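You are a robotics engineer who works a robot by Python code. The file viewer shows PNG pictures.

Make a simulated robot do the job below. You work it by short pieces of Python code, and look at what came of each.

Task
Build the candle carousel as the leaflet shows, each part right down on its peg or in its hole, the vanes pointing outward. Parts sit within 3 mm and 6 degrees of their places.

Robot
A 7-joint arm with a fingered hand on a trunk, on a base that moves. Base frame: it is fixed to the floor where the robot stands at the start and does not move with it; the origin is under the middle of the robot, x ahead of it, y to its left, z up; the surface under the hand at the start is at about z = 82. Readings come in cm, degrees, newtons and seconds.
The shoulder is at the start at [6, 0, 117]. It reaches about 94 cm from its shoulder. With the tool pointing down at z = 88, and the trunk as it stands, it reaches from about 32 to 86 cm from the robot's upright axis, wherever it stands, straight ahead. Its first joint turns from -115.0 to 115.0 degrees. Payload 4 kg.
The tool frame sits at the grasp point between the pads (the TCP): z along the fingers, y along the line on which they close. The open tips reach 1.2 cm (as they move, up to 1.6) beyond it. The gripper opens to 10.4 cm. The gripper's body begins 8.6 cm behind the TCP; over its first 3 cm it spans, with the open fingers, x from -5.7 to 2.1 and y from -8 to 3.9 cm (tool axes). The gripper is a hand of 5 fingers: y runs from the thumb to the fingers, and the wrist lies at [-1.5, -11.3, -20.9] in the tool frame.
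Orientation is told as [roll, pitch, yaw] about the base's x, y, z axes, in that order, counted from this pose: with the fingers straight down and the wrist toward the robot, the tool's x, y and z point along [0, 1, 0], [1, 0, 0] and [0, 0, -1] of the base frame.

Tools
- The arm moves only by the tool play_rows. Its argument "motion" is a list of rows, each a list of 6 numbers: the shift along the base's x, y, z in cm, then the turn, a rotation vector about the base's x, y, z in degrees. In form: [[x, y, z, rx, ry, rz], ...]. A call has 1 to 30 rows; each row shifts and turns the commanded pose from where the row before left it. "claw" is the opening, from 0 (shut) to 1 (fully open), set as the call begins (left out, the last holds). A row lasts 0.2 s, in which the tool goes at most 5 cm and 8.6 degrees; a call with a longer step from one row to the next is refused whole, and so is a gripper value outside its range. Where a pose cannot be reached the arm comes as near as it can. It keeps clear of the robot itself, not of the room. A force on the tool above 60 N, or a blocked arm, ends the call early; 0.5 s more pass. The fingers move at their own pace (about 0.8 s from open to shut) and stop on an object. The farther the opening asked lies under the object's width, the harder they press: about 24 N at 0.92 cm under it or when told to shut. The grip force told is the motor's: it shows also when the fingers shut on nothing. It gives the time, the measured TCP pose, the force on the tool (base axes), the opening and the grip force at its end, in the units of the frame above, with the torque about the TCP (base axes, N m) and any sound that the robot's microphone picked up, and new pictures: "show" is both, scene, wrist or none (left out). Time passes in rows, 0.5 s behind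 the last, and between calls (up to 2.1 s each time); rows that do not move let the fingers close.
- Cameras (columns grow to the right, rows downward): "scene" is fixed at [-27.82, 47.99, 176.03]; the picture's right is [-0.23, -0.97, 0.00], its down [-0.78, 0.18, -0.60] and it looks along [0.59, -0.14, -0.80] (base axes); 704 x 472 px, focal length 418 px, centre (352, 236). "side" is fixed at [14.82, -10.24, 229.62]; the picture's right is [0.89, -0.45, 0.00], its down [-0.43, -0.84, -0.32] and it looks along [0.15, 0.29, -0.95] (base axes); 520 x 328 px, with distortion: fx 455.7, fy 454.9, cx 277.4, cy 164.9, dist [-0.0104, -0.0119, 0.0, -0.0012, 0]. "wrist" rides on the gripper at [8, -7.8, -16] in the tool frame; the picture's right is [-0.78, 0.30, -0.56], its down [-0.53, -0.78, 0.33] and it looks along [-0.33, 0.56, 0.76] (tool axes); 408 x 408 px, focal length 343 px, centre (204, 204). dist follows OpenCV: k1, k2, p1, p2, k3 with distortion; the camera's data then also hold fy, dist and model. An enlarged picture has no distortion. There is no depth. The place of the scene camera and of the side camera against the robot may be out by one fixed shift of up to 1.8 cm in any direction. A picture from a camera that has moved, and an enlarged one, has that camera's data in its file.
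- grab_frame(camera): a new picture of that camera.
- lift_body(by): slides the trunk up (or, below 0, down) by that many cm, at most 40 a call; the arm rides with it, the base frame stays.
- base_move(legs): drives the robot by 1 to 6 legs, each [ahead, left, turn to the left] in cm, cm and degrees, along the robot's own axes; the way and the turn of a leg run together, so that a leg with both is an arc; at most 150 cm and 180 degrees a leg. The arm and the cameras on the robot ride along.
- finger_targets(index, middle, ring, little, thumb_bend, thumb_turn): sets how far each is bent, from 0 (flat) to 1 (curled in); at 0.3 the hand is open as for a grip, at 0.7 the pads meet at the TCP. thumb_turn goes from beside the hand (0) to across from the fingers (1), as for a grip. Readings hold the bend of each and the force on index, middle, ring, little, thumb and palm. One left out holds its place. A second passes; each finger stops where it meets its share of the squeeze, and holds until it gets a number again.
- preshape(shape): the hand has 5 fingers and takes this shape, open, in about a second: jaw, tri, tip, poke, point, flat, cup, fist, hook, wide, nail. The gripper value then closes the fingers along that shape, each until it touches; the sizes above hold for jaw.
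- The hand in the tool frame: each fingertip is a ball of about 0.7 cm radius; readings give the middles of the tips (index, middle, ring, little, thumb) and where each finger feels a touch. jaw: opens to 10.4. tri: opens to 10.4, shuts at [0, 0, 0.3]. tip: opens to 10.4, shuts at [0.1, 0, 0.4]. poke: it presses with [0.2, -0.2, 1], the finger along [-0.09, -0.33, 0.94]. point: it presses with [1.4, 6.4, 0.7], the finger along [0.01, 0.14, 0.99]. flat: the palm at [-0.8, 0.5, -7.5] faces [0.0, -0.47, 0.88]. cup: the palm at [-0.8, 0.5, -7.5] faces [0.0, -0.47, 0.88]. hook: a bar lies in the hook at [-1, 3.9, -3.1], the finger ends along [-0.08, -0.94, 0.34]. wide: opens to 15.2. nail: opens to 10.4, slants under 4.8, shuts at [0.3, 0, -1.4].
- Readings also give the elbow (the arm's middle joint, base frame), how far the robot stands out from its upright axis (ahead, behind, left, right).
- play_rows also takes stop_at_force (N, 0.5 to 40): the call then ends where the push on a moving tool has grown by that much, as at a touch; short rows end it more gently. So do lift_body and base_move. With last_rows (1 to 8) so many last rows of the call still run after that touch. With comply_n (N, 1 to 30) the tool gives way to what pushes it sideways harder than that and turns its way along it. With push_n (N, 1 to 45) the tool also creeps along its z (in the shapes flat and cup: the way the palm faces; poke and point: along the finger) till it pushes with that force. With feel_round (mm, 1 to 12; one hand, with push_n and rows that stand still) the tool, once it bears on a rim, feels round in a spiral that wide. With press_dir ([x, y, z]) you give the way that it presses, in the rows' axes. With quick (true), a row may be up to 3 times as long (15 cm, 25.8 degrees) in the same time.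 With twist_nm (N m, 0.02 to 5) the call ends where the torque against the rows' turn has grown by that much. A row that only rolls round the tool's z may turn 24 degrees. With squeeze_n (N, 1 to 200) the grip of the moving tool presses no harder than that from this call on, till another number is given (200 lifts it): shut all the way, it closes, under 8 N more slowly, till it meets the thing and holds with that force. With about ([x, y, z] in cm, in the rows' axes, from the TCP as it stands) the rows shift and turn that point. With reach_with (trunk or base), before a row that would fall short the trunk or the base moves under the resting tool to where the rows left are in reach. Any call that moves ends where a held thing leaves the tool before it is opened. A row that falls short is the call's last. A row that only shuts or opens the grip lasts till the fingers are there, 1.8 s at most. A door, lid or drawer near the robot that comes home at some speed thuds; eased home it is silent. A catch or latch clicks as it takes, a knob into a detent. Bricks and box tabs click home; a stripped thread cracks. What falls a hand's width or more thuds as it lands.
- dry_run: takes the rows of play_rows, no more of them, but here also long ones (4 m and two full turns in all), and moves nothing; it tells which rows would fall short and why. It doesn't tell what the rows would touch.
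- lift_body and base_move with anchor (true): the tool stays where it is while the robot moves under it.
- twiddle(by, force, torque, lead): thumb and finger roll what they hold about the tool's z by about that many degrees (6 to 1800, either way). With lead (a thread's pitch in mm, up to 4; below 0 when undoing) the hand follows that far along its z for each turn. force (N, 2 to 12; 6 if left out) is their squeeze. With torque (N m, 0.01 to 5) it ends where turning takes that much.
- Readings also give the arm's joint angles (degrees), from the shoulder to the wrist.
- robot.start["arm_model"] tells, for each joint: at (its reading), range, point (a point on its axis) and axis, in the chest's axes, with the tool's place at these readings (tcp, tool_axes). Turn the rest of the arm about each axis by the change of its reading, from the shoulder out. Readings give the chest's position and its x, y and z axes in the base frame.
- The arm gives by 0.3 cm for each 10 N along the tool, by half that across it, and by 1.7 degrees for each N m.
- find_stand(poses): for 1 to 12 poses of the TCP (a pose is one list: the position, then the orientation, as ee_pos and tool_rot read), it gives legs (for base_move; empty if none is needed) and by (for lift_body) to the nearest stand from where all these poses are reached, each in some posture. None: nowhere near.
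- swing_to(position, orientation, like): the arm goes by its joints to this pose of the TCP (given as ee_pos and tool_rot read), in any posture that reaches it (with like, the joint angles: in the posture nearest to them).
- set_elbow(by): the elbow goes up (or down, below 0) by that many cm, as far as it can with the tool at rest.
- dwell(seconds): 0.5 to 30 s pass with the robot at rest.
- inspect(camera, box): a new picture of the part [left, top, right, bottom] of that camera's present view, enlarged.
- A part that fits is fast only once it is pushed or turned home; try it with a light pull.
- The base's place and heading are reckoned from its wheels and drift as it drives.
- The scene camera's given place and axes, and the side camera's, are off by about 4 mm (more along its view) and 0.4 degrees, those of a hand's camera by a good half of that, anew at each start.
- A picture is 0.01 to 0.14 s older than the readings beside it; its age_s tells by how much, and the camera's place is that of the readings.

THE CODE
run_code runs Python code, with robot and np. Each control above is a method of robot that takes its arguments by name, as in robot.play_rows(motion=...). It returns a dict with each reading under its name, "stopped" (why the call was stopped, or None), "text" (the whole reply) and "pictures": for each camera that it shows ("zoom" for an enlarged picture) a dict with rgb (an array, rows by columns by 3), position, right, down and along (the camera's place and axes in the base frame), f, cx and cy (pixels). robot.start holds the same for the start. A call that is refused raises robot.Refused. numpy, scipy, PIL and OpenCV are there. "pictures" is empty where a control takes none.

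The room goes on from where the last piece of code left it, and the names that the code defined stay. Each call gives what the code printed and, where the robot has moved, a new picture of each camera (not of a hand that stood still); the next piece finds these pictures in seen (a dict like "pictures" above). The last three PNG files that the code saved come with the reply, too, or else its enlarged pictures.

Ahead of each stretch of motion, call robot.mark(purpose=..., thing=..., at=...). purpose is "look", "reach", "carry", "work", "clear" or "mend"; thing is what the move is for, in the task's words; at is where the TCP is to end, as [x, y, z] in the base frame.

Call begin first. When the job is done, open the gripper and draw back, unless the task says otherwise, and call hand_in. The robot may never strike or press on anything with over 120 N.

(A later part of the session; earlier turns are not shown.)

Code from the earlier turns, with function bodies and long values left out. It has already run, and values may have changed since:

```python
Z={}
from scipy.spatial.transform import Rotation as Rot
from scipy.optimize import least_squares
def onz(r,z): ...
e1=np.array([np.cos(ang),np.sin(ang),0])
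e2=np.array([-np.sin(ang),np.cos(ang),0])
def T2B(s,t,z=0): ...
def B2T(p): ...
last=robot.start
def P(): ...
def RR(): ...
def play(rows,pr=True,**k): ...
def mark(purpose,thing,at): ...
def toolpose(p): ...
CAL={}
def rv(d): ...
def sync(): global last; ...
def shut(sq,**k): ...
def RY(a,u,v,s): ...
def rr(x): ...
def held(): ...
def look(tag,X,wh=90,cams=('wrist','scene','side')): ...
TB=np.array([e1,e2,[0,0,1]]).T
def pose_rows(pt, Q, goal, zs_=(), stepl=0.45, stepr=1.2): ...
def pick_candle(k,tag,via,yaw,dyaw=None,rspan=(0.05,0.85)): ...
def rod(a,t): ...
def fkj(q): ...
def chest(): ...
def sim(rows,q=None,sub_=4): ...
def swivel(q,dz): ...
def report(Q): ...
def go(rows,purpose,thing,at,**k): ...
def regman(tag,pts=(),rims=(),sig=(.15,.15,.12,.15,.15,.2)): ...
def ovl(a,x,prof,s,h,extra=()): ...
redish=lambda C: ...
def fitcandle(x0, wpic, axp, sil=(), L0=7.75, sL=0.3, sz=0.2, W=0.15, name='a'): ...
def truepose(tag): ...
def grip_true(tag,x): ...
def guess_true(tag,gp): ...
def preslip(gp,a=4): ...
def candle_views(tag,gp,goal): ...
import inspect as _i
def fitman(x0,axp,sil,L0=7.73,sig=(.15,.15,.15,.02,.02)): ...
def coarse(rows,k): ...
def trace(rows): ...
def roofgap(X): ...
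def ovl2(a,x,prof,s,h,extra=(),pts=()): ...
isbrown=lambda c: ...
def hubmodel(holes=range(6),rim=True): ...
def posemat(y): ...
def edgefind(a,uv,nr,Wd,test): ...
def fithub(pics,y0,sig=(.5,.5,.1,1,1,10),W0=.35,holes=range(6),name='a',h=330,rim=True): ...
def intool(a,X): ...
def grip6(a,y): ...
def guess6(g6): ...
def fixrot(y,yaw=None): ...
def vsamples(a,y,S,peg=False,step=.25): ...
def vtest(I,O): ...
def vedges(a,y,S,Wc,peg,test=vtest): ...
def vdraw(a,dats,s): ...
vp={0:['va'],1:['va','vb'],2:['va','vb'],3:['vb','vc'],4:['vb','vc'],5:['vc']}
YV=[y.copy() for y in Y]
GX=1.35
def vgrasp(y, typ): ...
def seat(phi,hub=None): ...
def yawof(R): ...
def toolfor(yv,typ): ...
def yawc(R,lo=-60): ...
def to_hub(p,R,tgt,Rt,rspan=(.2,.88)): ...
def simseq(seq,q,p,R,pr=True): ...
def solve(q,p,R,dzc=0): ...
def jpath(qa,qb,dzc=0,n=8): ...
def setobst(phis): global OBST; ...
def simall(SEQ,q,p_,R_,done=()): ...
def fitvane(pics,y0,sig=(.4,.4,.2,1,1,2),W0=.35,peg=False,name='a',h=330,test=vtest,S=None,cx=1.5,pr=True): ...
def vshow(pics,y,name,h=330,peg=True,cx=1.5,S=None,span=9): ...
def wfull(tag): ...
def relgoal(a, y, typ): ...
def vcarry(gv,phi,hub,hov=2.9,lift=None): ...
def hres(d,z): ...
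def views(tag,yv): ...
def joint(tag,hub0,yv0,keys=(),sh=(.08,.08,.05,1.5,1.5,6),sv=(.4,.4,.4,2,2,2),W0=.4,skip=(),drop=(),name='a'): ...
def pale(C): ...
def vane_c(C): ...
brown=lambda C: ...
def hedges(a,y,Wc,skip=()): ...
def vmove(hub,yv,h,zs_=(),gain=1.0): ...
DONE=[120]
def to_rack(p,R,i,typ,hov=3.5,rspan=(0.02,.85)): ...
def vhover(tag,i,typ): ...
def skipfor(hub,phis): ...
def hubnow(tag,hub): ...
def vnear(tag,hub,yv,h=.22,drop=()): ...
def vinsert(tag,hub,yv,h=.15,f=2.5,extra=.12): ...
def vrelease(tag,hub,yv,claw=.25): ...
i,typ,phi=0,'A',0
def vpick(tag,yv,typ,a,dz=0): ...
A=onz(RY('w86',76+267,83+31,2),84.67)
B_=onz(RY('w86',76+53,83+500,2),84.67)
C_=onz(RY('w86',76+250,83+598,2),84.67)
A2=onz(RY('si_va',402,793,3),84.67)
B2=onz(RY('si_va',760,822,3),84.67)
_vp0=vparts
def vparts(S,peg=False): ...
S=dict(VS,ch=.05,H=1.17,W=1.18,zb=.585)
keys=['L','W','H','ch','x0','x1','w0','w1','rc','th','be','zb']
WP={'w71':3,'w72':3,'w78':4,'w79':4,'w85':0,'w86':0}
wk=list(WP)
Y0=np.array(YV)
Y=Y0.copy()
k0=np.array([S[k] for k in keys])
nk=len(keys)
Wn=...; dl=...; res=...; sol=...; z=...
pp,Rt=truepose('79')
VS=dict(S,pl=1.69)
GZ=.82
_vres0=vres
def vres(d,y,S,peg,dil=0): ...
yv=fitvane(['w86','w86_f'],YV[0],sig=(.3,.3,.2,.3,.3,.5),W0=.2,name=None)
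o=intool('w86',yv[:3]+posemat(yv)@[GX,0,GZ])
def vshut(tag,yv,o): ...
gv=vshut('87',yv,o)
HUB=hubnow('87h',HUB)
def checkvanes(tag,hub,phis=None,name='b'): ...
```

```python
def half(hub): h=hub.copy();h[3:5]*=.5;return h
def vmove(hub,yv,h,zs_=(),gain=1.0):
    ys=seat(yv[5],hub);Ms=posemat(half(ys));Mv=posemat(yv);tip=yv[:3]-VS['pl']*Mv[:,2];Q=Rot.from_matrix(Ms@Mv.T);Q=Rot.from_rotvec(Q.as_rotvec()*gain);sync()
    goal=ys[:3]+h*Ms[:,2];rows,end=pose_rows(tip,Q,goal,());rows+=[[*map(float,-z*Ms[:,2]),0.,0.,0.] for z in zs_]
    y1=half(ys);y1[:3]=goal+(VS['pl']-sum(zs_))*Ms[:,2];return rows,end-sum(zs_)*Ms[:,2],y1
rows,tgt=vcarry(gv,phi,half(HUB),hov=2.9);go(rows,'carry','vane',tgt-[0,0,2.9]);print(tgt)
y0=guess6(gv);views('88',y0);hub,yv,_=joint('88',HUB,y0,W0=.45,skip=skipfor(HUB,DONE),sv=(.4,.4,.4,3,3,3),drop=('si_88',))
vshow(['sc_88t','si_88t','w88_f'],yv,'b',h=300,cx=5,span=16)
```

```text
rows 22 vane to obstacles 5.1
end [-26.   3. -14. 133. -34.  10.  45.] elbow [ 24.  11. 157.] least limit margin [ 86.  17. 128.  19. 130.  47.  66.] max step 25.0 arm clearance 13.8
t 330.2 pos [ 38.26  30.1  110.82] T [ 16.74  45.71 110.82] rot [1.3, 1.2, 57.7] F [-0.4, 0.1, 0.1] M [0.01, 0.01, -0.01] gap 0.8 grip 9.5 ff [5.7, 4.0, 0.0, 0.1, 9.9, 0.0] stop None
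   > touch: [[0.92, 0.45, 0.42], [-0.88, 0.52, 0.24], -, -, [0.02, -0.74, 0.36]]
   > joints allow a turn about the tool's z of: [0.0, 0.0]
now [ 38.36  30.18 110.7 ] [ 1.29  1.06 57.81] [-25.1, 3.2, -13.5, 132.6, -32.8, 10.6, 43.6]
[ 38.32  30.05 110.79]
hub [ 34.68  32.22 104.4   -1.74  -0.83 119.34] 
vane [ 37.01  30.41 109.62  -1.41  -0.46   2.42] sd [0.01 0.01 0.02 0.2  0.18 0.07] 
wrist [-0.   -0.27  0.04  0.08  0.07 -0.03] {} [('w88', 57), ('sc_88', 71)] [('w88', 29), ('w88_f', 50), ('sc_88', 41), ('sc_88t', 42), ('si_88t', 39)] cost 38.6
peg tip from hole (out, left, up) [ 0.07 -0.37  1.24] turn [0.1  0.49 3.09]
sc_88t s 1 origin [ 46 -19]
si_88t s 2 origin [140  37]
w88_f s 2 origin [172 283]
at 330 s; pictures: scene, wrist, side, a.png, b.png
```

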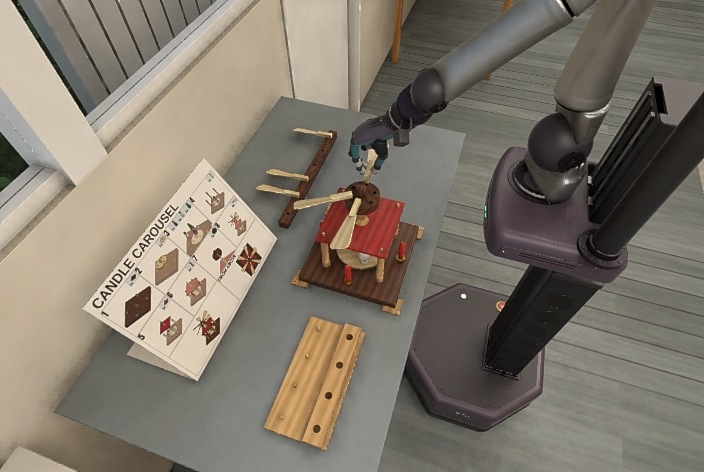

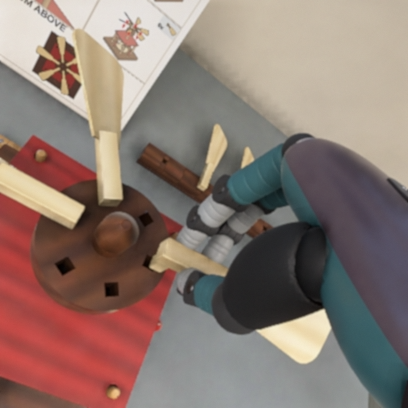

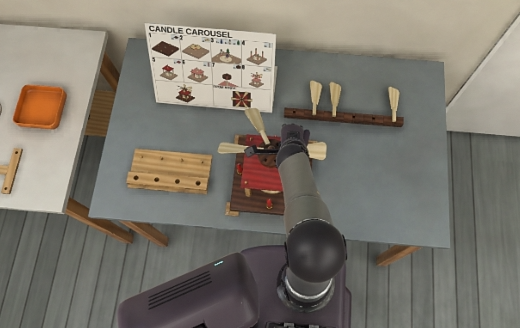

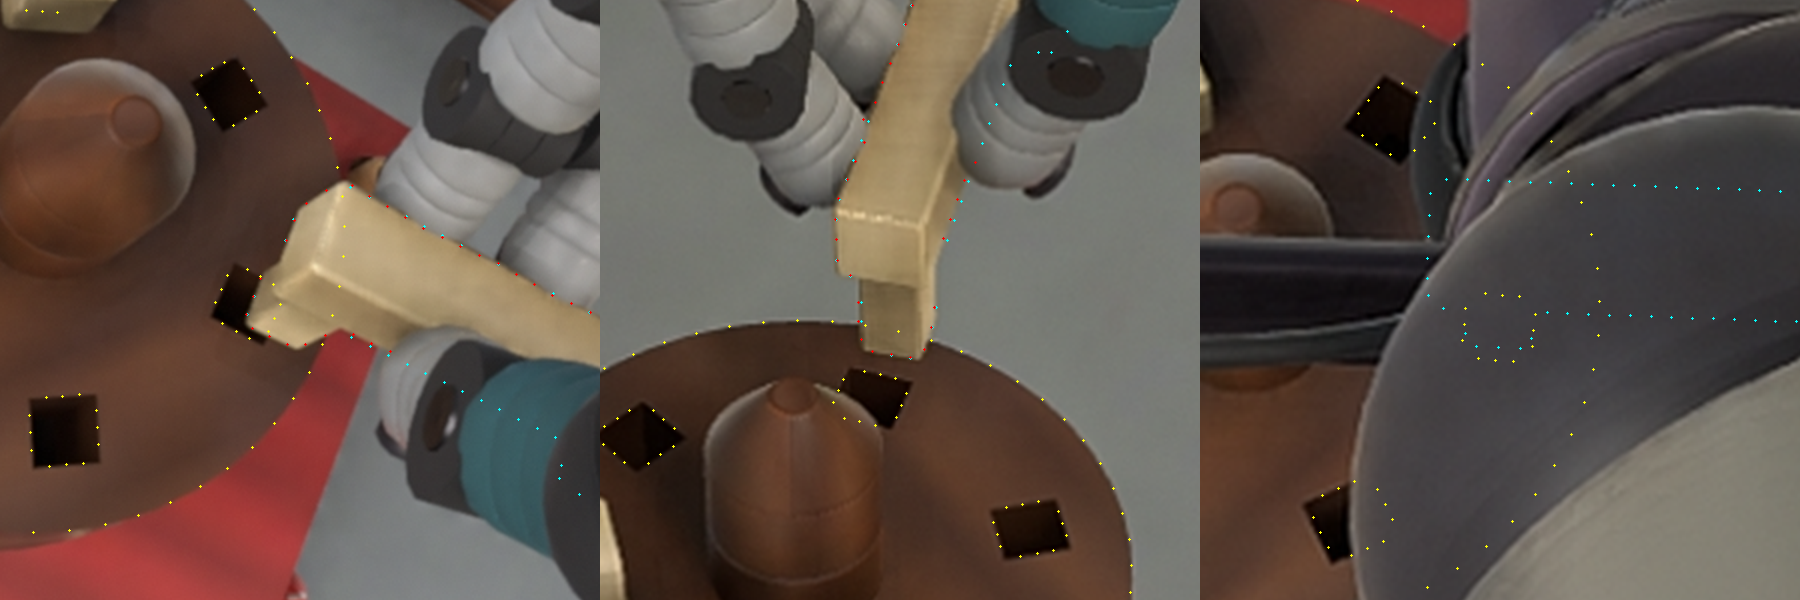

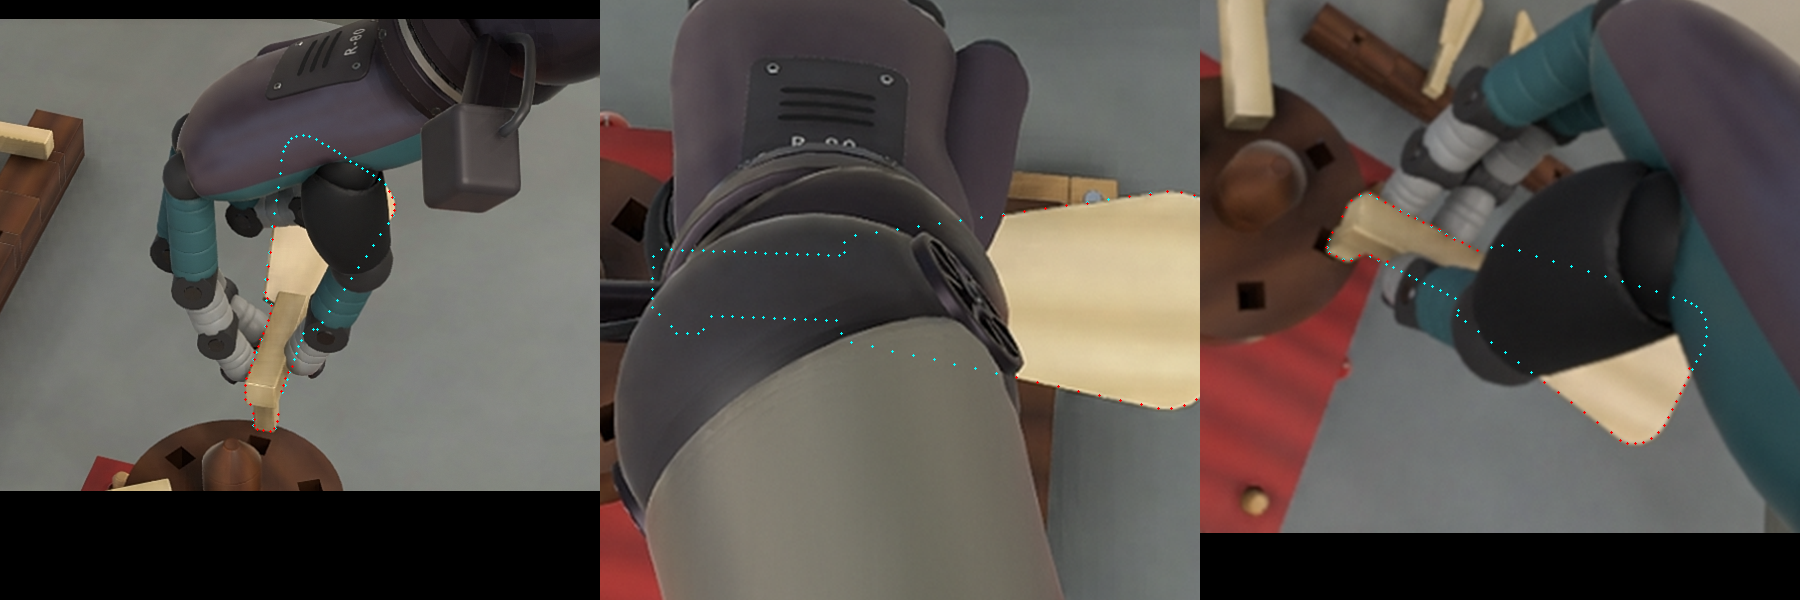

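```python
src=_i.getsource(joint).replace("HP_=[a for a in(w,'sc_'+tag,'si_'+tag) if a not in drop]","HP_=[w,'sc_'+tag,'si_'+tag]");exec(src)
hub,yv,_=joint('88',HUB,yv,W0=.3,skip=skipfor(HUB,DONE),sh=(.04,.04,.04,1,1,4),drop=('si_88',),name=None)
def vnear(tag,hub,yv,h=.22):
    rows,end,y1=vmove(hub,yv,h);t=robot.dry_run(motion=rows)['text'];assert 'every row' in t,t
    mark('carry','vane',end-[0,0,1.7+h]);play(rows,stop_at_force=2.5)
    views(tag,y1);return joint(tag,hub,y1,W0=.3,skip=skipfor(hub,DONE),sh=(.04,.04,.04,1,1,4),drop=('si_'+tag,))[:2]
hub,yv=vnear('89',hub,yv);print(last['joint angles'])
```

```text
hub [ 34.63  32.22 104.44  -1.77  -0.9  119.39] 
vane [ 37.01  30.42 109.61  -1.51  -0.46   2.41] sd [0.01 0.01 0.02 0.21 0.19 0.07] 
wrist [-0.02 -0.31  0.1   0.15  0.15  0.04] {} [('w88', 57), ('sc_88', 71), ('si_88', 40)] [('w88', 30), ('w88_f', 50), ('sc_88', 41), ('sc_88t', 42), ('si_88t', 39)] cost 42.9
peg tip from hole (out, left, up) [ 0.11 -0.34  1.18] turn [-0.01  0.51  3.02]
t 332.1 pos [ 38.27  30.33 109.78] T [ 16.62  45.91 109.78] rot [1.5, 0.5, 54.8] F [0.6, -0.3, 0.5] M [0.01, 0.0, -0.01] gap 0.8 grip 10.5 ff [5.8, 3.8, 0.0, 0.1, 9.6, 0.1] stop None
   > touch: [[1.05, 0.49, 0.54], [-0.88, 0.49, 0.25], -, -, [0.05, -0.77, 0.24]]
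   > joints allow a turn about the tool's z of: [200.0, 0.0]
hub [ 34.63  32.22 104.44  -1.76  -0.92 119.38] 
vane [ 37.17  30.79 108.53  -1.1   -0.57  -0.87] sd [0.01 0.01 0.03 0.21 0.18 0.06] 
wrist [-0.1  -0.3   0.08  0.13  0.15 -0.13] {} [('w89', 56), ('sc_89', 66), ('si_89', 34)] [('w89', 29), ('w89_f', 50), ('sc_89', 44), ('sc_89t', 42), ('si_89t', 41)] cost 41.1
peg tip from hole (out, left, up) [0.01 0.09 0.11] turn [ 0.37  0.65 -0.24]
[-31.2, 5.4, -19.0, 133.2, -48.7, 9.2, 63.4]
at 332 s; pictures: scene, wrist, side, a.png
```

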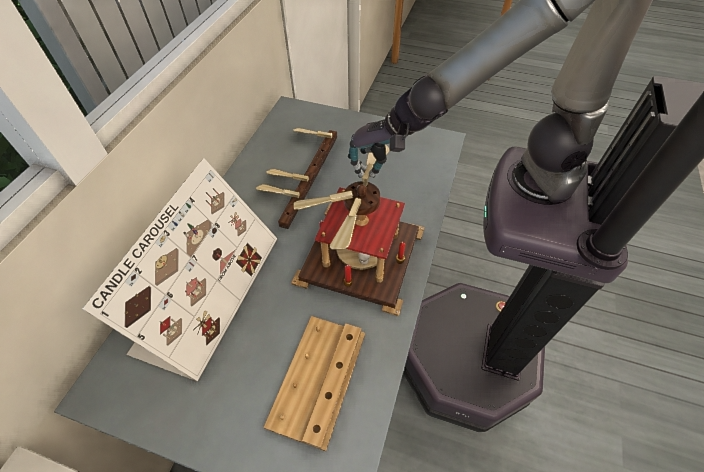

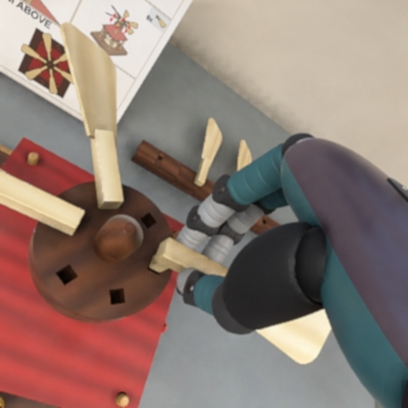

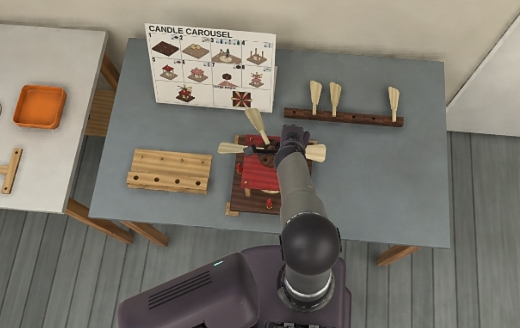

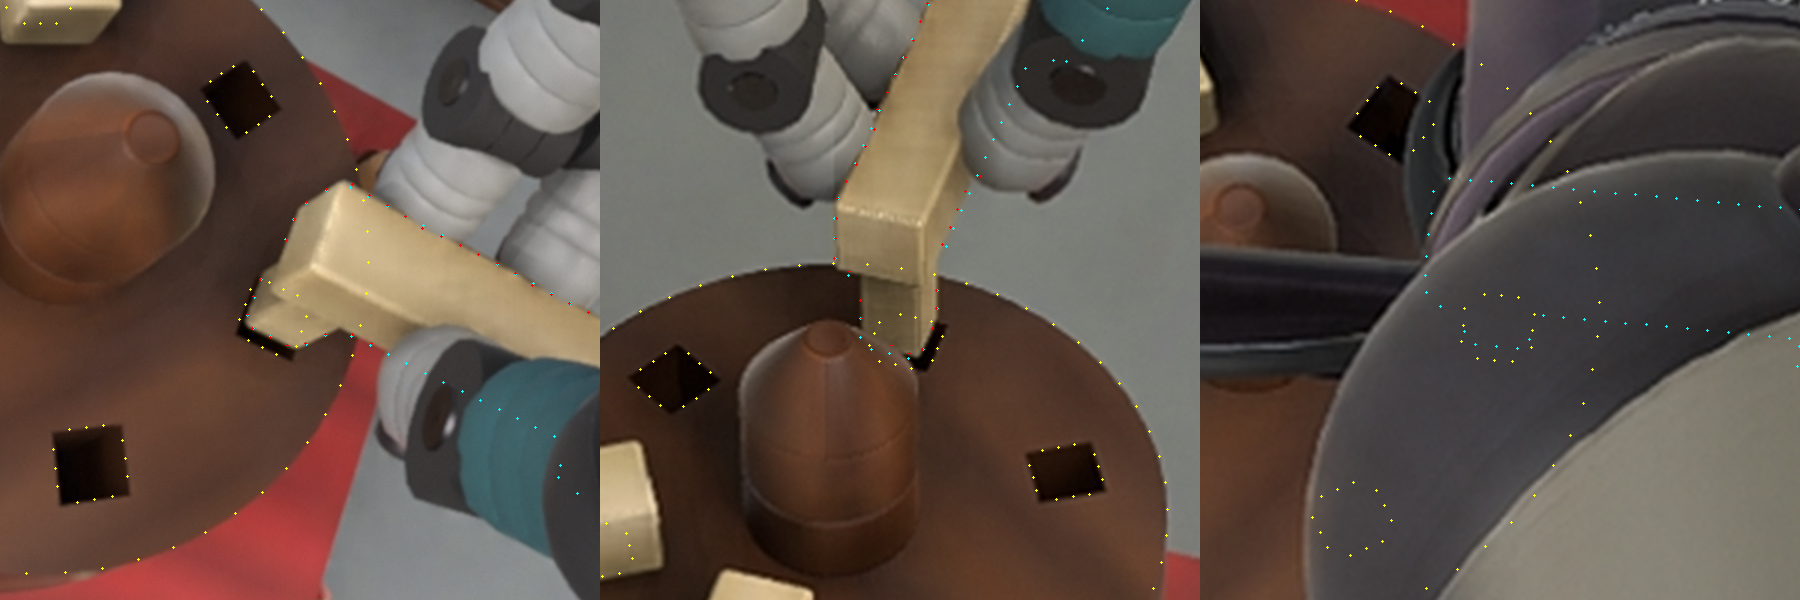

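```python
def tipoff(hub,yv):
    ys=seat(yv[5],hub);return posemat(ys).T@(yv[:3]-VS['pl']*posemat(yv)[:,2]-ys[:3])
def vinsert(tag,hub,yv,f=2.5,extra=.15):
    h=float(np.clip(tipoff(hub,yv)[2],.1,.15));zs_=[.06,.1,.14,.2]+[(h+VS['pl']+extra-.5)/7]*7
    rows,end,y1=vmove(hub,yv,h,zs_,gain=.7);t=robot.dry_run(motion=rows)['text'];assert 'every row' in t,t
    p0=P();mark('carry','vane',end+[0,0,extra]);play(rows,stop_at_force=f);sync()
    y1[:3]+=P()-end;print('tool went down %.2f'%(p0[2]-P()[2]));y1[:2]=seat(yv[5],hub)[:2]
    views(tag,y1);return joint(tag,half(hub),y1,W0=.3,sh=(.1,.1,.05,2,2,6),skip=skipfor(hub,DONE),drop=('si_'+tag,))[:2]
hub,yv=vinsert('90',hub,yv)
```

```text
t 335.2 pos [ 38.48  30.14 107.86] T [ 16.9   45.86 107.86] rot [1.5, 0.6, 54.8] F [0.7, -0.3, 0.8] M [-0.01, 0.03, 0.01] gap 0.75 grip 9.9 ff [5.5, 3.9, 0.1, 0.0, 9.7, 0.0] stop None
   > touch: [[1.0, 0.44, 0.36], [-1.07, 0.5, 0.3], -, -, [0.04, -0.7, 0.28]]
   > joints allow a turn about the tool's z of: [210.0, 0.0]
tool went down 1.87
hub [ 34.64  32.23 104.43  -0.82  -0.39 120.04] 
vane [ 37.21  30.72 106.58   1.62  -2.86  -1.81] sd [0.02 0.01 0.04 0.4  0.35 0.08] 
wrist [-0.05 -0.22 -0.    0.04 -0.06 -0.01] {} [('w90', 47), ('sc_90', 56), ('si_90', 39)] [('w90', 21), ('w90_f', 42), ('sc_90', 31), ('sc_90t', 32), ('si_90t', 41)] cost 41.7
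peg tip from hole (out, left, up) [ 0.04  0.15 -1.77] turn [ 3.38 -0.76 -1.88]
at 335 s; pictures: scene, wrist, side, a.png
```

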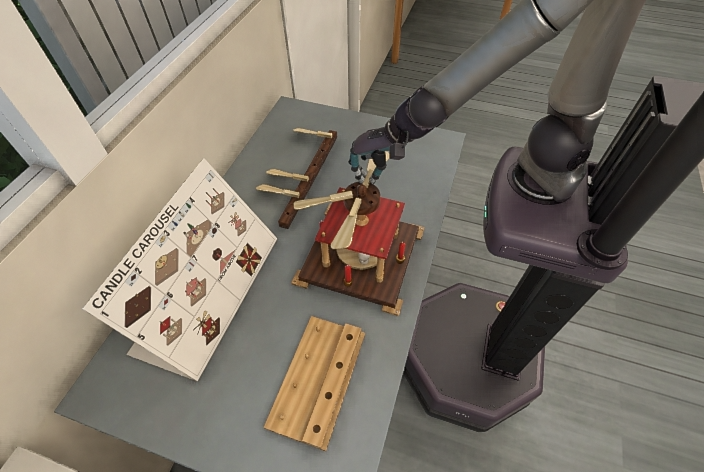

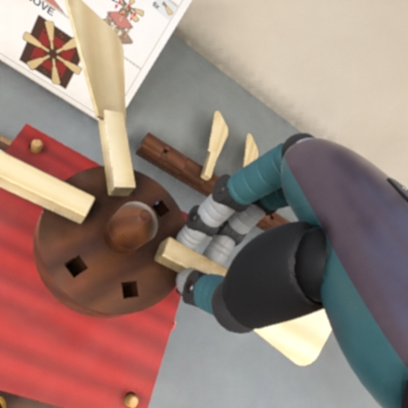

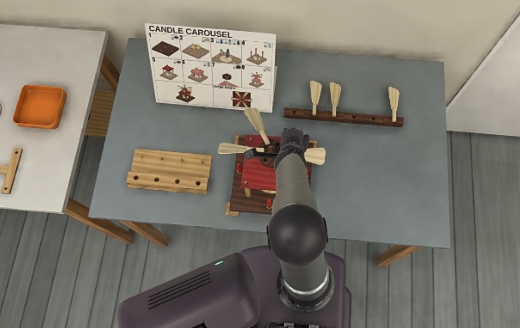

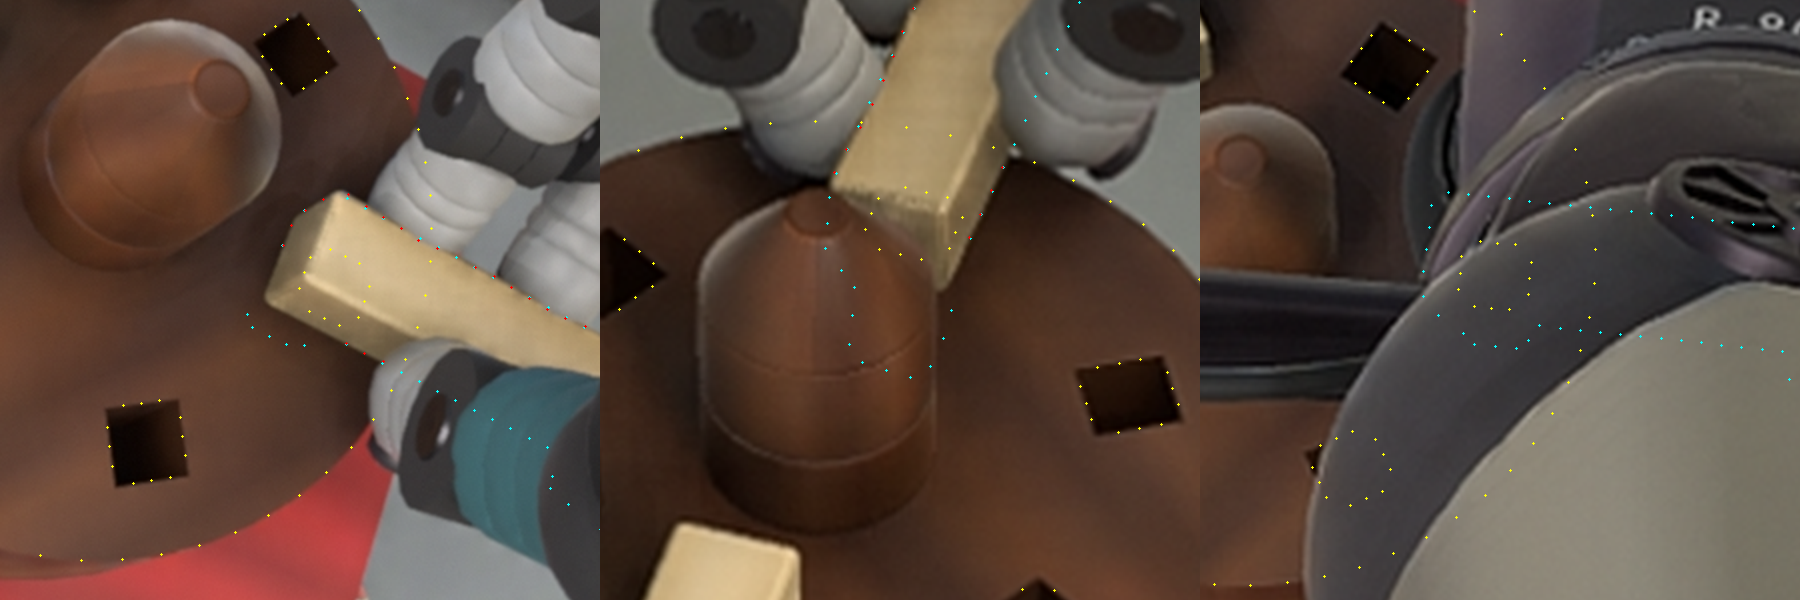

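```python
yv[3:6]=[*hub[3:5],hub[5]-120]
HUB,yv=vrelease('91',hub,yv);sync();print(last['joint angles'],DONE)
simall([(5,'B',240),(1,'A',60),(2,'A',300)],np.array(last['joint angles']),P(),RR(),DONE)
simall([(1,'A',300),(5,'B',240),(2,'A',60)],np.array(last['joint angles']),P(),RR(),DONE)
```

```text
t 337.5 pos [ 38.31  30.26 112.03] T [ 16.69  45.88 112.03] rot [2.1, 0.3, 54.8] F [0.7, 0.0, -0.7] M [0.02, -0.01, -0.02] gap 2.49 grip 0.0 ff [0.0, 0.0, 0.0, 0.0, 0.0, 0.0] stop None
   > joints allow a turn about the tool's z of: [0.0, 0.0]
hub [ 34.65  32.23 104.41  -0.07  -0.2  120.01] 
vane [ 37.23  30.62 106.78   3.15   1.19  -0.19] sd [0.01 0.01 0.03 0.32 0.28 0.08] 
wrist [-0.22 -0.25 -0.02 -0.   -0.03 -0.01] {} [('w91', 58), ('sc_91', 61), ('si_91', 32)] [('w91', 29), ('w91_f', 49), ('sc_91', 44), ('sc_91t', 45), ('si_91t', 40)] cost 32.6
peg tip from hole (out, left, up) [-0.03  0.05 -1.53] turn [ 2.    2.88 -0.2 ]
w91_f s 2 origin [ 82 289]
sc_91t s 1 origin [35  1]
si_91t s 2 origin [96 42]
[-27.2, 1.2, -14.8, 132.3, -36.5, 13.1, 50.4] [120, 180, 0]
v6B end [  5.  86. -33.  41.  -5.  51.  86.] elbow [ 27.  44. 124.] least limit margin [ 85.  19. 113.  20. 128.  63.  86.] max step 9.0 arm clearance 7.0
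   ->240 end [ 57.  14.  69. 129.  35.  26. -80.] elbow [ 31.  14. 156.] least limit margin [ 47.  27.  74.  23. 126.  62.  86.] max step 13.0 arm clearance 7.0
v2A end [  21.   90.   38.   33.   -4.   71. -104.] elbow [ 37.  42. 122.] least limit margin [ 55.  32.  78.  23. 129.  43.  68.] max step 9.0 arm clearance 8.4
   ->60 end [ 48.  25.  55. 116.  22.  31. -76.] elbow [ 35.  19. 154.] least limit margin [ 63.  40.  91.  31. 141.  43.  68.] max step 10.0 arm clearance 8.4
v3A end [  24.   95.   38.   21.   -4.   81. -108.] elbow [ 38.  41. 119.] least limit margin [ 64.  43.  92.  19. 142.  34.  64.] max step 10.0 arm clearance 9.1
   ->300 end [-63.  12. -30. 123. -38.  56. 119.] elbow [ 18.  12. 156.] least limit margin [ 49.  27. 107.  19. 123.  34.  53.] max step 21.0 arm clearance 9.1
v2A end [  17.   88.   23.   33.   13.   72. -108.] elbow [ 35.  42. 123.] least limit margin [ 85.  19. 123.  20. 128.  43.  64.] max step 29.0 arm clearance 8.2
   ->300 end [-101.   34.  -79.  123.   -5.   46.   88.] elbow [  5.   5. 151.] least limit margin [  8.  36.  64.  29. 134.  42.  64.] max step 18.0 arm clearance 8.2
v6B end [  1.  90. -48.  41.  14.  52.  79.] elbow [ 24.  44. 122.] least limit margin [ 11.  50.  67.  29. 150.  63.  84.] max step 10.0 arm clearance 5.1
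   ->240 end [ 29.   7.  37. 129.  51.  32. -93.] elbow [ 26.  13. 157.] least limit margin [ 76.  22.  97.  23. 113.  61.  79.] max step 13.0 arm clearance 5.1
v3A end [  21.   93.   20.   21.   14.   81. -112.] elbow [ 36.  42. 120.] least limit margin [ 80.  25. 110.  19. 113.  34.  60.] max step 10.0 arm clearance 8.6
   ->60 end [ 29.  19.  31. 116.  40.  35. -91.] elbow [ 30.  19. 155.] least limit margin [ 82.  34. 116.  19. 124.  34.  60.] max step 10.0 arm clearance 8.6
at 338 s; pictures: scene, wrist, side, a.png
```

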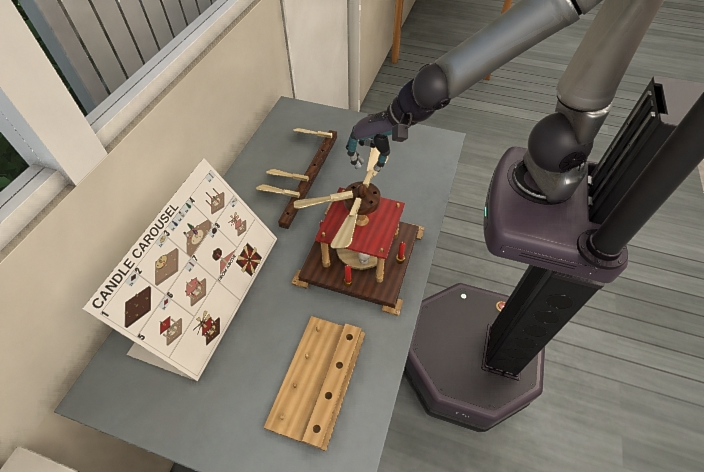

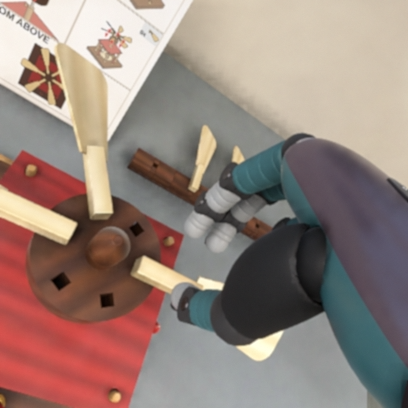

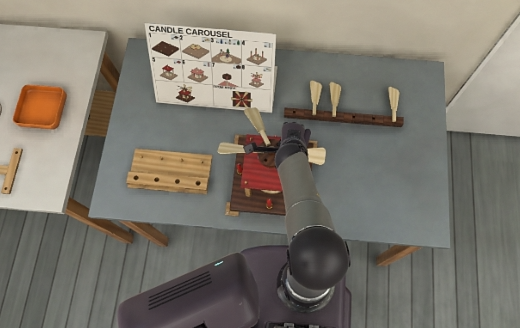

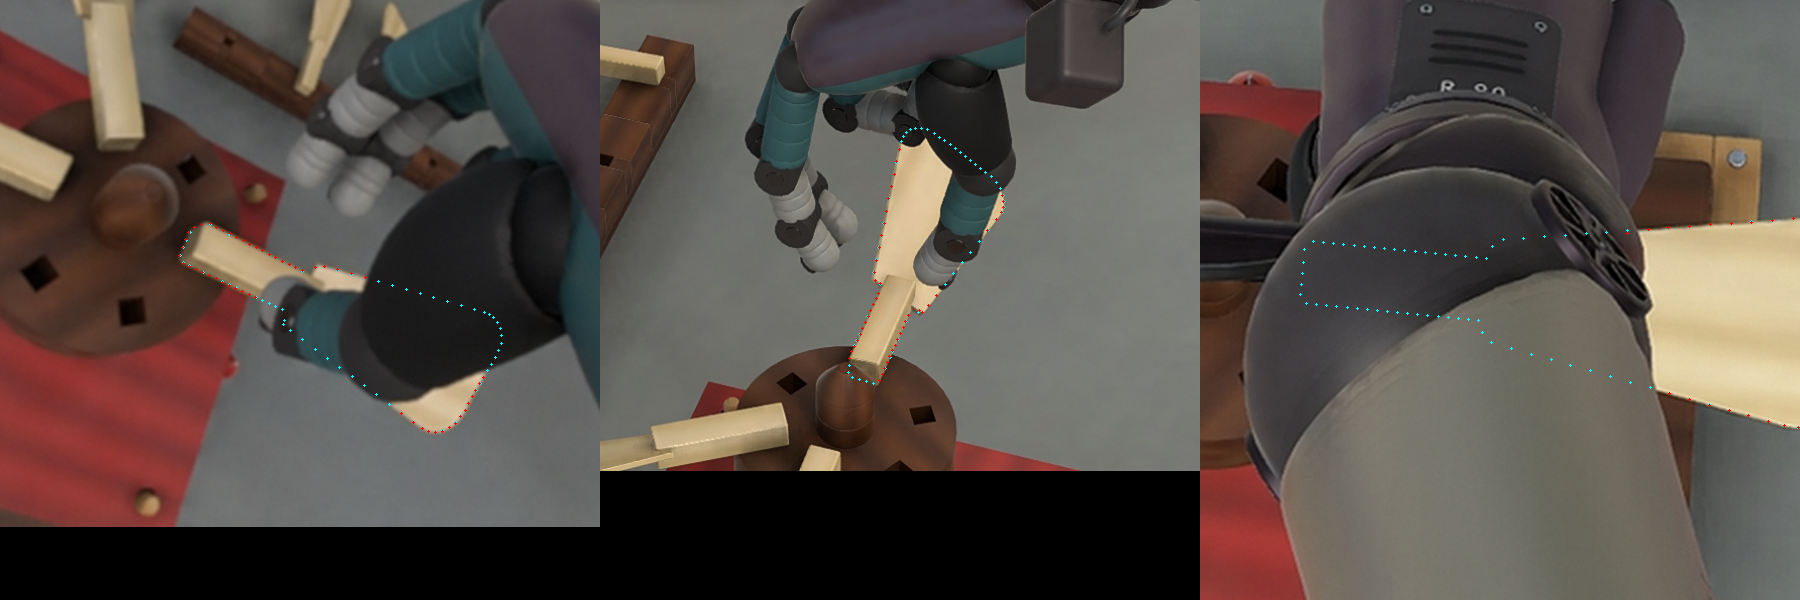

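```python
i,typ,phi=5,'B',240;sync();rows,g,R=to_rack(P(),RR(),i,typ);go(rows,'reach','vane',g)
yv=vhover('92',i,typ);yv,o=vpick('93',yv,typ,'w92',dz=-.05);gv=vshut('94',yv,o)
HUB=hubnow('94h',HUB);checkvanes('94v',HUB)
```

```text
end [  5.  82. -32.  44.  -7.  52.  85.] elbow [ 27.  43. 127.] least limit margin [ 85.  19. 114.  20. 128.  62.  87.] max step 10.0 arm clearance 9.6
t 342.2 pos [82.48 32.52 89.36] T [53.09 71.01 89.36] rot [-2.9, 0.2, -31.7] F [-0.4, -0.3, 0.6] M [-0.01, -0.01, -0.03] gap 2.49 grip 0.0 ff [0.0, 0.0, 0.0, 0.0, 0.1, 0.0] stop None
   > joints allow a turn about the tool's z of: [20.0, -140.0]
now [82.54 32.44 89.32] [ -2.91   0.14 -31.62] [4.9, 81.3, -31.3, 44.3, -7.3, 52.4, 84.5]
vane [81.71 31.47 84.73 -2.15  1.39 89.94] T [52.99 69.71 84.73] sd [0.02 0.02 0.05 0.37 0.15 0.13] [('w92', 56), ('w92_f', 75)] cost 7.1
w92 s 2 origin [79 85]
w92_f s 5 origin [ 381 1003]
seen off by [-0.07  0.03 -0.03]
[82.45 32.66 85.81] [82.44 32.7  85.95] [0.1, 0.1, 0.1, 0.1, 0.1, 0.0] [0.8, -0.1, -0.3]
vane [81.81 31.48 84.87 -2.2   1.33 90.05] T [53.06 69.77 84.87] sd [0.01 0.01 0.03 0.27 0.12 0.12] [('w93', 57), ('w93_f', 93)] cost 8.3
w93 s 2 origin [83 71]
w93_f s 4 origin [363 684]
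grip point in tool [0.03 0.1  0.32]
t 345.5 pos [82.39 32.69 85.93] T [52.92 71.11 85.93] rot [-2.9, 0.1, -31.7] F [2.9, -1.8, 0.0] M [-0.02, -0.04, 0.0] gap 0.63 grip 10.1 ff [6.4, 6.0, 0.0, 0.0, 9.2, 0.0] stop None
   > mean force: [1.21, -0.95, 0.16]
   > touch: [[0.85, 0.45, 0.49], [-0.75, 0.6, 0.34], -, -, [-0.03, -0.63, 0.29]]
   > joints allow a turn about the tool's z of: [20.0, -130.0]
[[ 0.89  0.97  0.47]
 [-0.84  1.14  0.37]
 [ 0.01 -1.25  0.3 ]]
vane [81.95 31.45 84.94 -2.29  1.49 90.79] T [53.2  69.82 84.94] sd [0.05 0.02 0.09 0.88 0.88 0.53] [('w94', 5), ('w94_f', 13)] cost 13.7
w94 s 2 origin [80 69]
w94_f s 4 origin [432 706]
grip point [-0.04  0.27  0.09]
hub now [ 34.64  32.23 104.41   0.08  -0.09 119.98] [('sc_94h', 61), ('si_94h', 58)] cost 4.1
120 from seat (out,left,up) [0.04 0.01 0.1 ] turn [ 0.06  2.61 -0.01] [94, 88]
180 from seat (out,left,up) [ 0.05 -0.02  0.07] turn [ 0.31  2.58 -0.04] [86, 91]
0 from seat (out,left,up) [ 0.05 -0.05  0.22] turn [1.8  3.46 0.2 ] [72, 59]
at 345 s; pictures: scene, wrist, side, b.png, a.png, c.png
```

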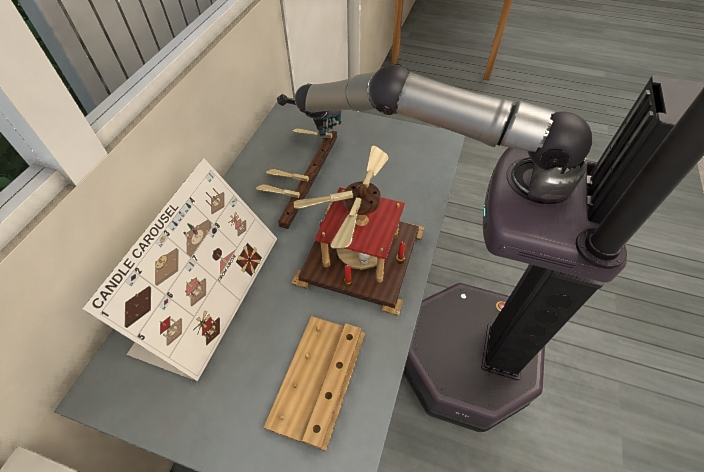

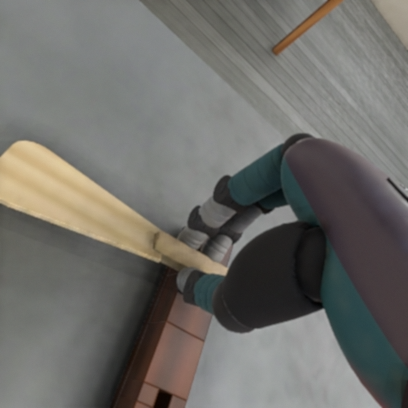

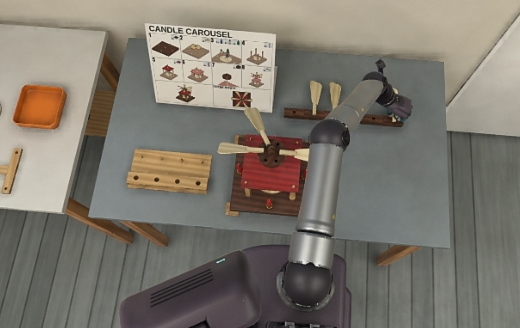

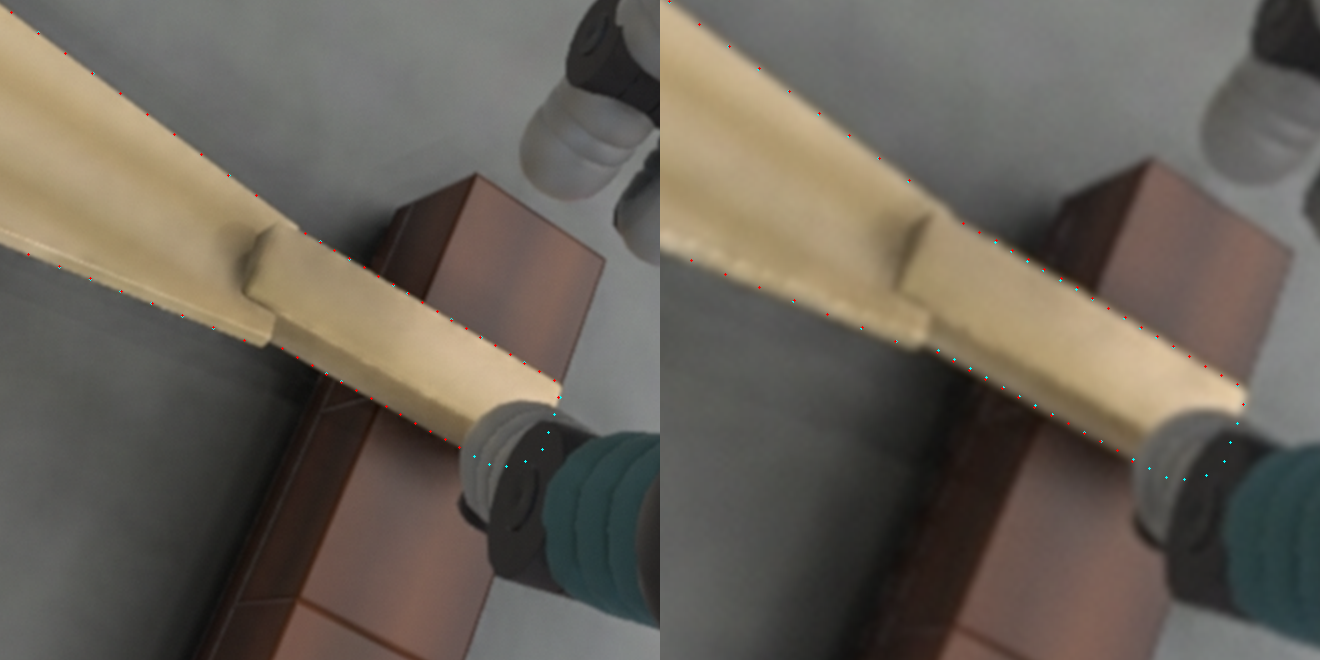

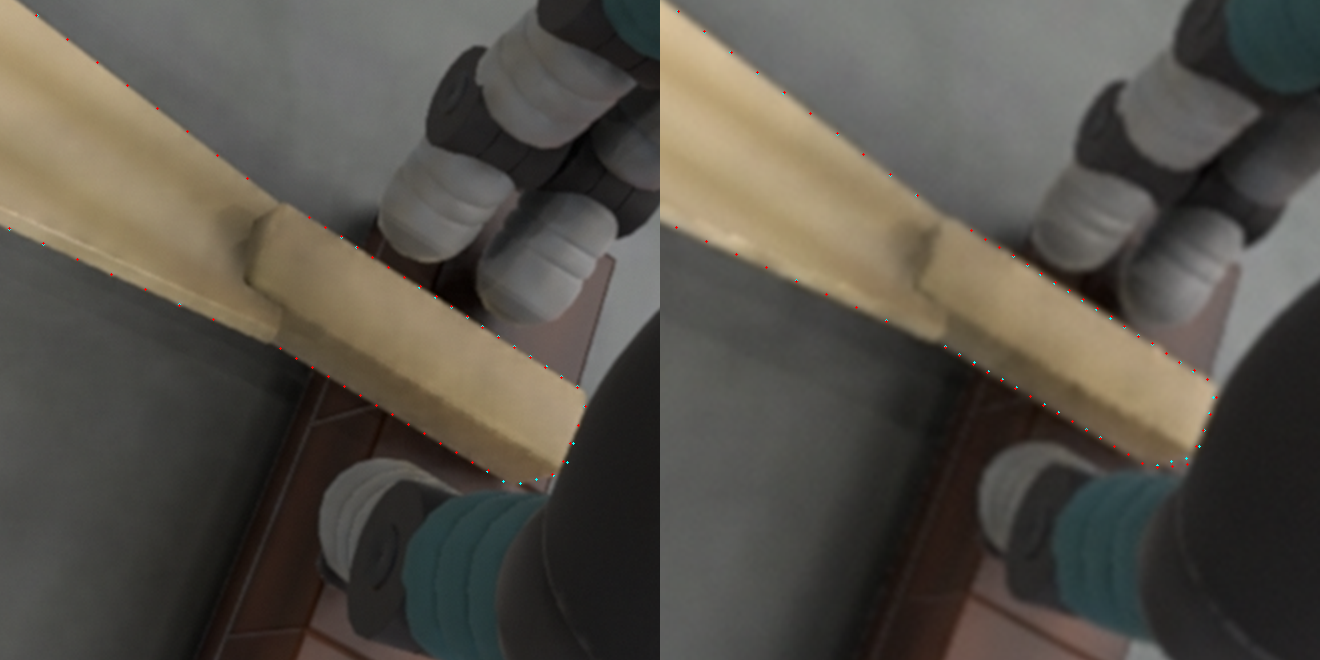

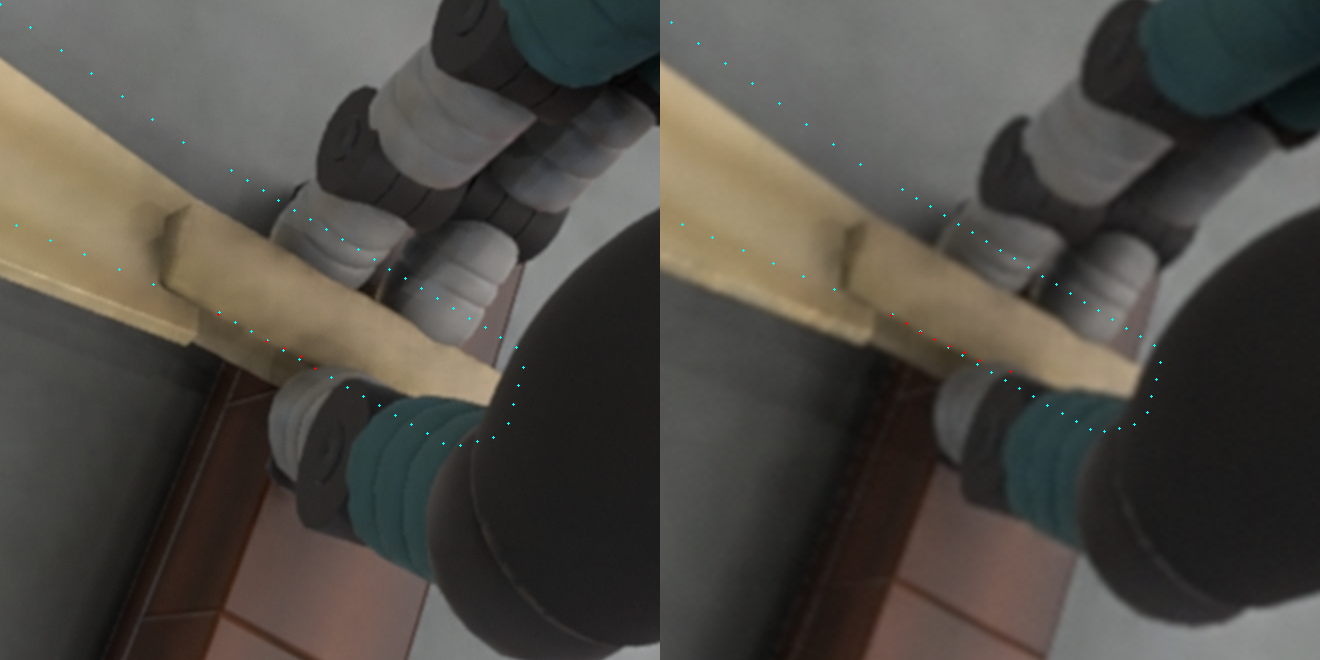

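```python
def fromtool(a,g6):
    pp,Rt=toolpose(Z[a]);M=Rt@g6[1]@TB.T;n=M[:,2];w=np.degrees(np.array([-n[1],n[0]]));M2=rv([*w,0]).T@M
    return np.array([*(pp+Rt@g6[0]),*w,np.degrees(np.arctan2(M2[1,0],M2[0,0]))])
g6=grip6('w93',yv);g6=(g6[0]-[0,.15,0],g6[1])
y=fitvane(['w94','w94_f'],fromtool('w94',g6),sig=(.1,.15,.1,2,2,2),W0=.3,cx=1.5,name='c');print('grip point',intool('w94',y[:3]+posemat(y)@[GX,0,GZ]));gv=grip6('w94',y);print(gv)
def vshut(tag,yv,o,a):
    assert abs(o[0])<.3 and abs(o[1])<.2 and .2<o[2]<.6
    g6=grip6(a,yv);dz=0;dy=0
    if o[2]>.42: dz=o[2]-.36
    if abs(o[1]+.04)>.09: dy=o[1]+.04
    if dz or dy: play([[*map(float,RR()@[0,dy,dz]),0,0,0]],pr=False)
    shut(10);sync();assert held()
    pics=look(tag,yv[:3]+posemat(yv)@[1.5,0,0],wh=90,cams=('wrist',));wf=wfull(tag);g6=(g6[0]-[0,o[1]+.06,dz],g6[1])
    y=fitvane([pics[0],wf],fromtool(pics[0],g6),sig=(.1,.15,.1,2,2,2),W0=.3,cx=1.5,name='c');print('grip point',intool('w'+tag,y[:3]+posemat(y)@[GX,0,GZ]));return grip6('w'+tag,y)
rows,tgt=vcarry(gv,phi,half(HUB),hov=2.9);Q=sim(rows);report(Q);print(robot.dry_run(motion=rows[:30])['text'])
V=np.concatenate(vparts(VS,True));print([(B2T(p_).round().tolist(),round(float((p_+R_@gv[0]+V@(R_@gv[1]).T)[:,2].min()),1),round(yawc(R_))) for p_,R_ in trace(rows)][8:])
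```

```text
vane [81.77 31.69 84.64 -2.73 -0.6  92.7 ] T [52.92 69.93 84.64] sd [0.01 0.03 0.05 0.85 0.14 0.31] [('w94', 42), ('w94_f', 76)] cost 12.5
w94 s 2 origin [53 91]
w94_f s 4 origin [408 725]
grip point [ 0.08 -0.09  0.37]
(array([-1.26, -0.  ,  1.21]), array([[ 1.  , -0.04, -0.01],
       [-0.04, -1.  , -0.04],
       [-0.01,  0.04, -1.  ]]))
rows 31 vane to obstacles 3.4
end [ 47.  11.  60. 129.  38.  25. -79.] elbow [ 29.  14. 157.] least limit margin [ 57.  22.  86.  23. 123.  61.  86.] max step 13.0 arm clearance 7.5
every row is in reach
fingertips at the last pose, as now bent (base frame): [[29.4, 30.7, 110.8], [30.8, 31.5, 110.9], [33.0, 30.7, 117.5], [34.0, 31.2, 118.1], [31.1, 29.1, 111.1]]
[([47.0, 66.0, 106.0], 103.3, 22), ([46.0, 65.0, 108.0], 105.4, 29), ([44.0, 64.0, 110.0], 107.4, 37), ([43.0, 63.0, 112.0], 109.2, 44), ([42.0, 62.0, 113.0], 110.5, 52), ([40.0, 61.0, 114.0], 111.3, 59), ([38.0, 60.0, 115.0], 111.6, 67), ([37.0, 59.0, 115.0], 111.7, 74), ([35.0, 58.0, 115.0], 111.7, 82), ([33.0, 56.0, 115.0], 111.7, 89), ([31.0, 55.0, 115.0], 111.7, 97), ([29.0, 54.0, 115.0], 111.7, 104), ([27.0, 53.0, 115.0], 111.7, 112), ([25.0, 51.0, 115.0], 111.7, 119), ([23.0, 50.0, 115.0], 111.7, 127), ([21.0, 49.0, 115.0], 111.8, 134), ([18.0, 47.0, 115.0], 111.8, 142), ([15.0, 45.0, 115.0], 111.8, 147), ([13.0, 44.0, 115.0], 111.7, 147), ([11.0, 42.0, 114.0], 110.9, 147), ([10.0, 42.0, 112.0], 109.5, 147), ([10.0, 42.0, 111.0], 108.4, 147), ([10.0, 42.0, 111.0], 107.8, 147)]
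at 345 s; pictures: scene, wrist, side, c.png
```

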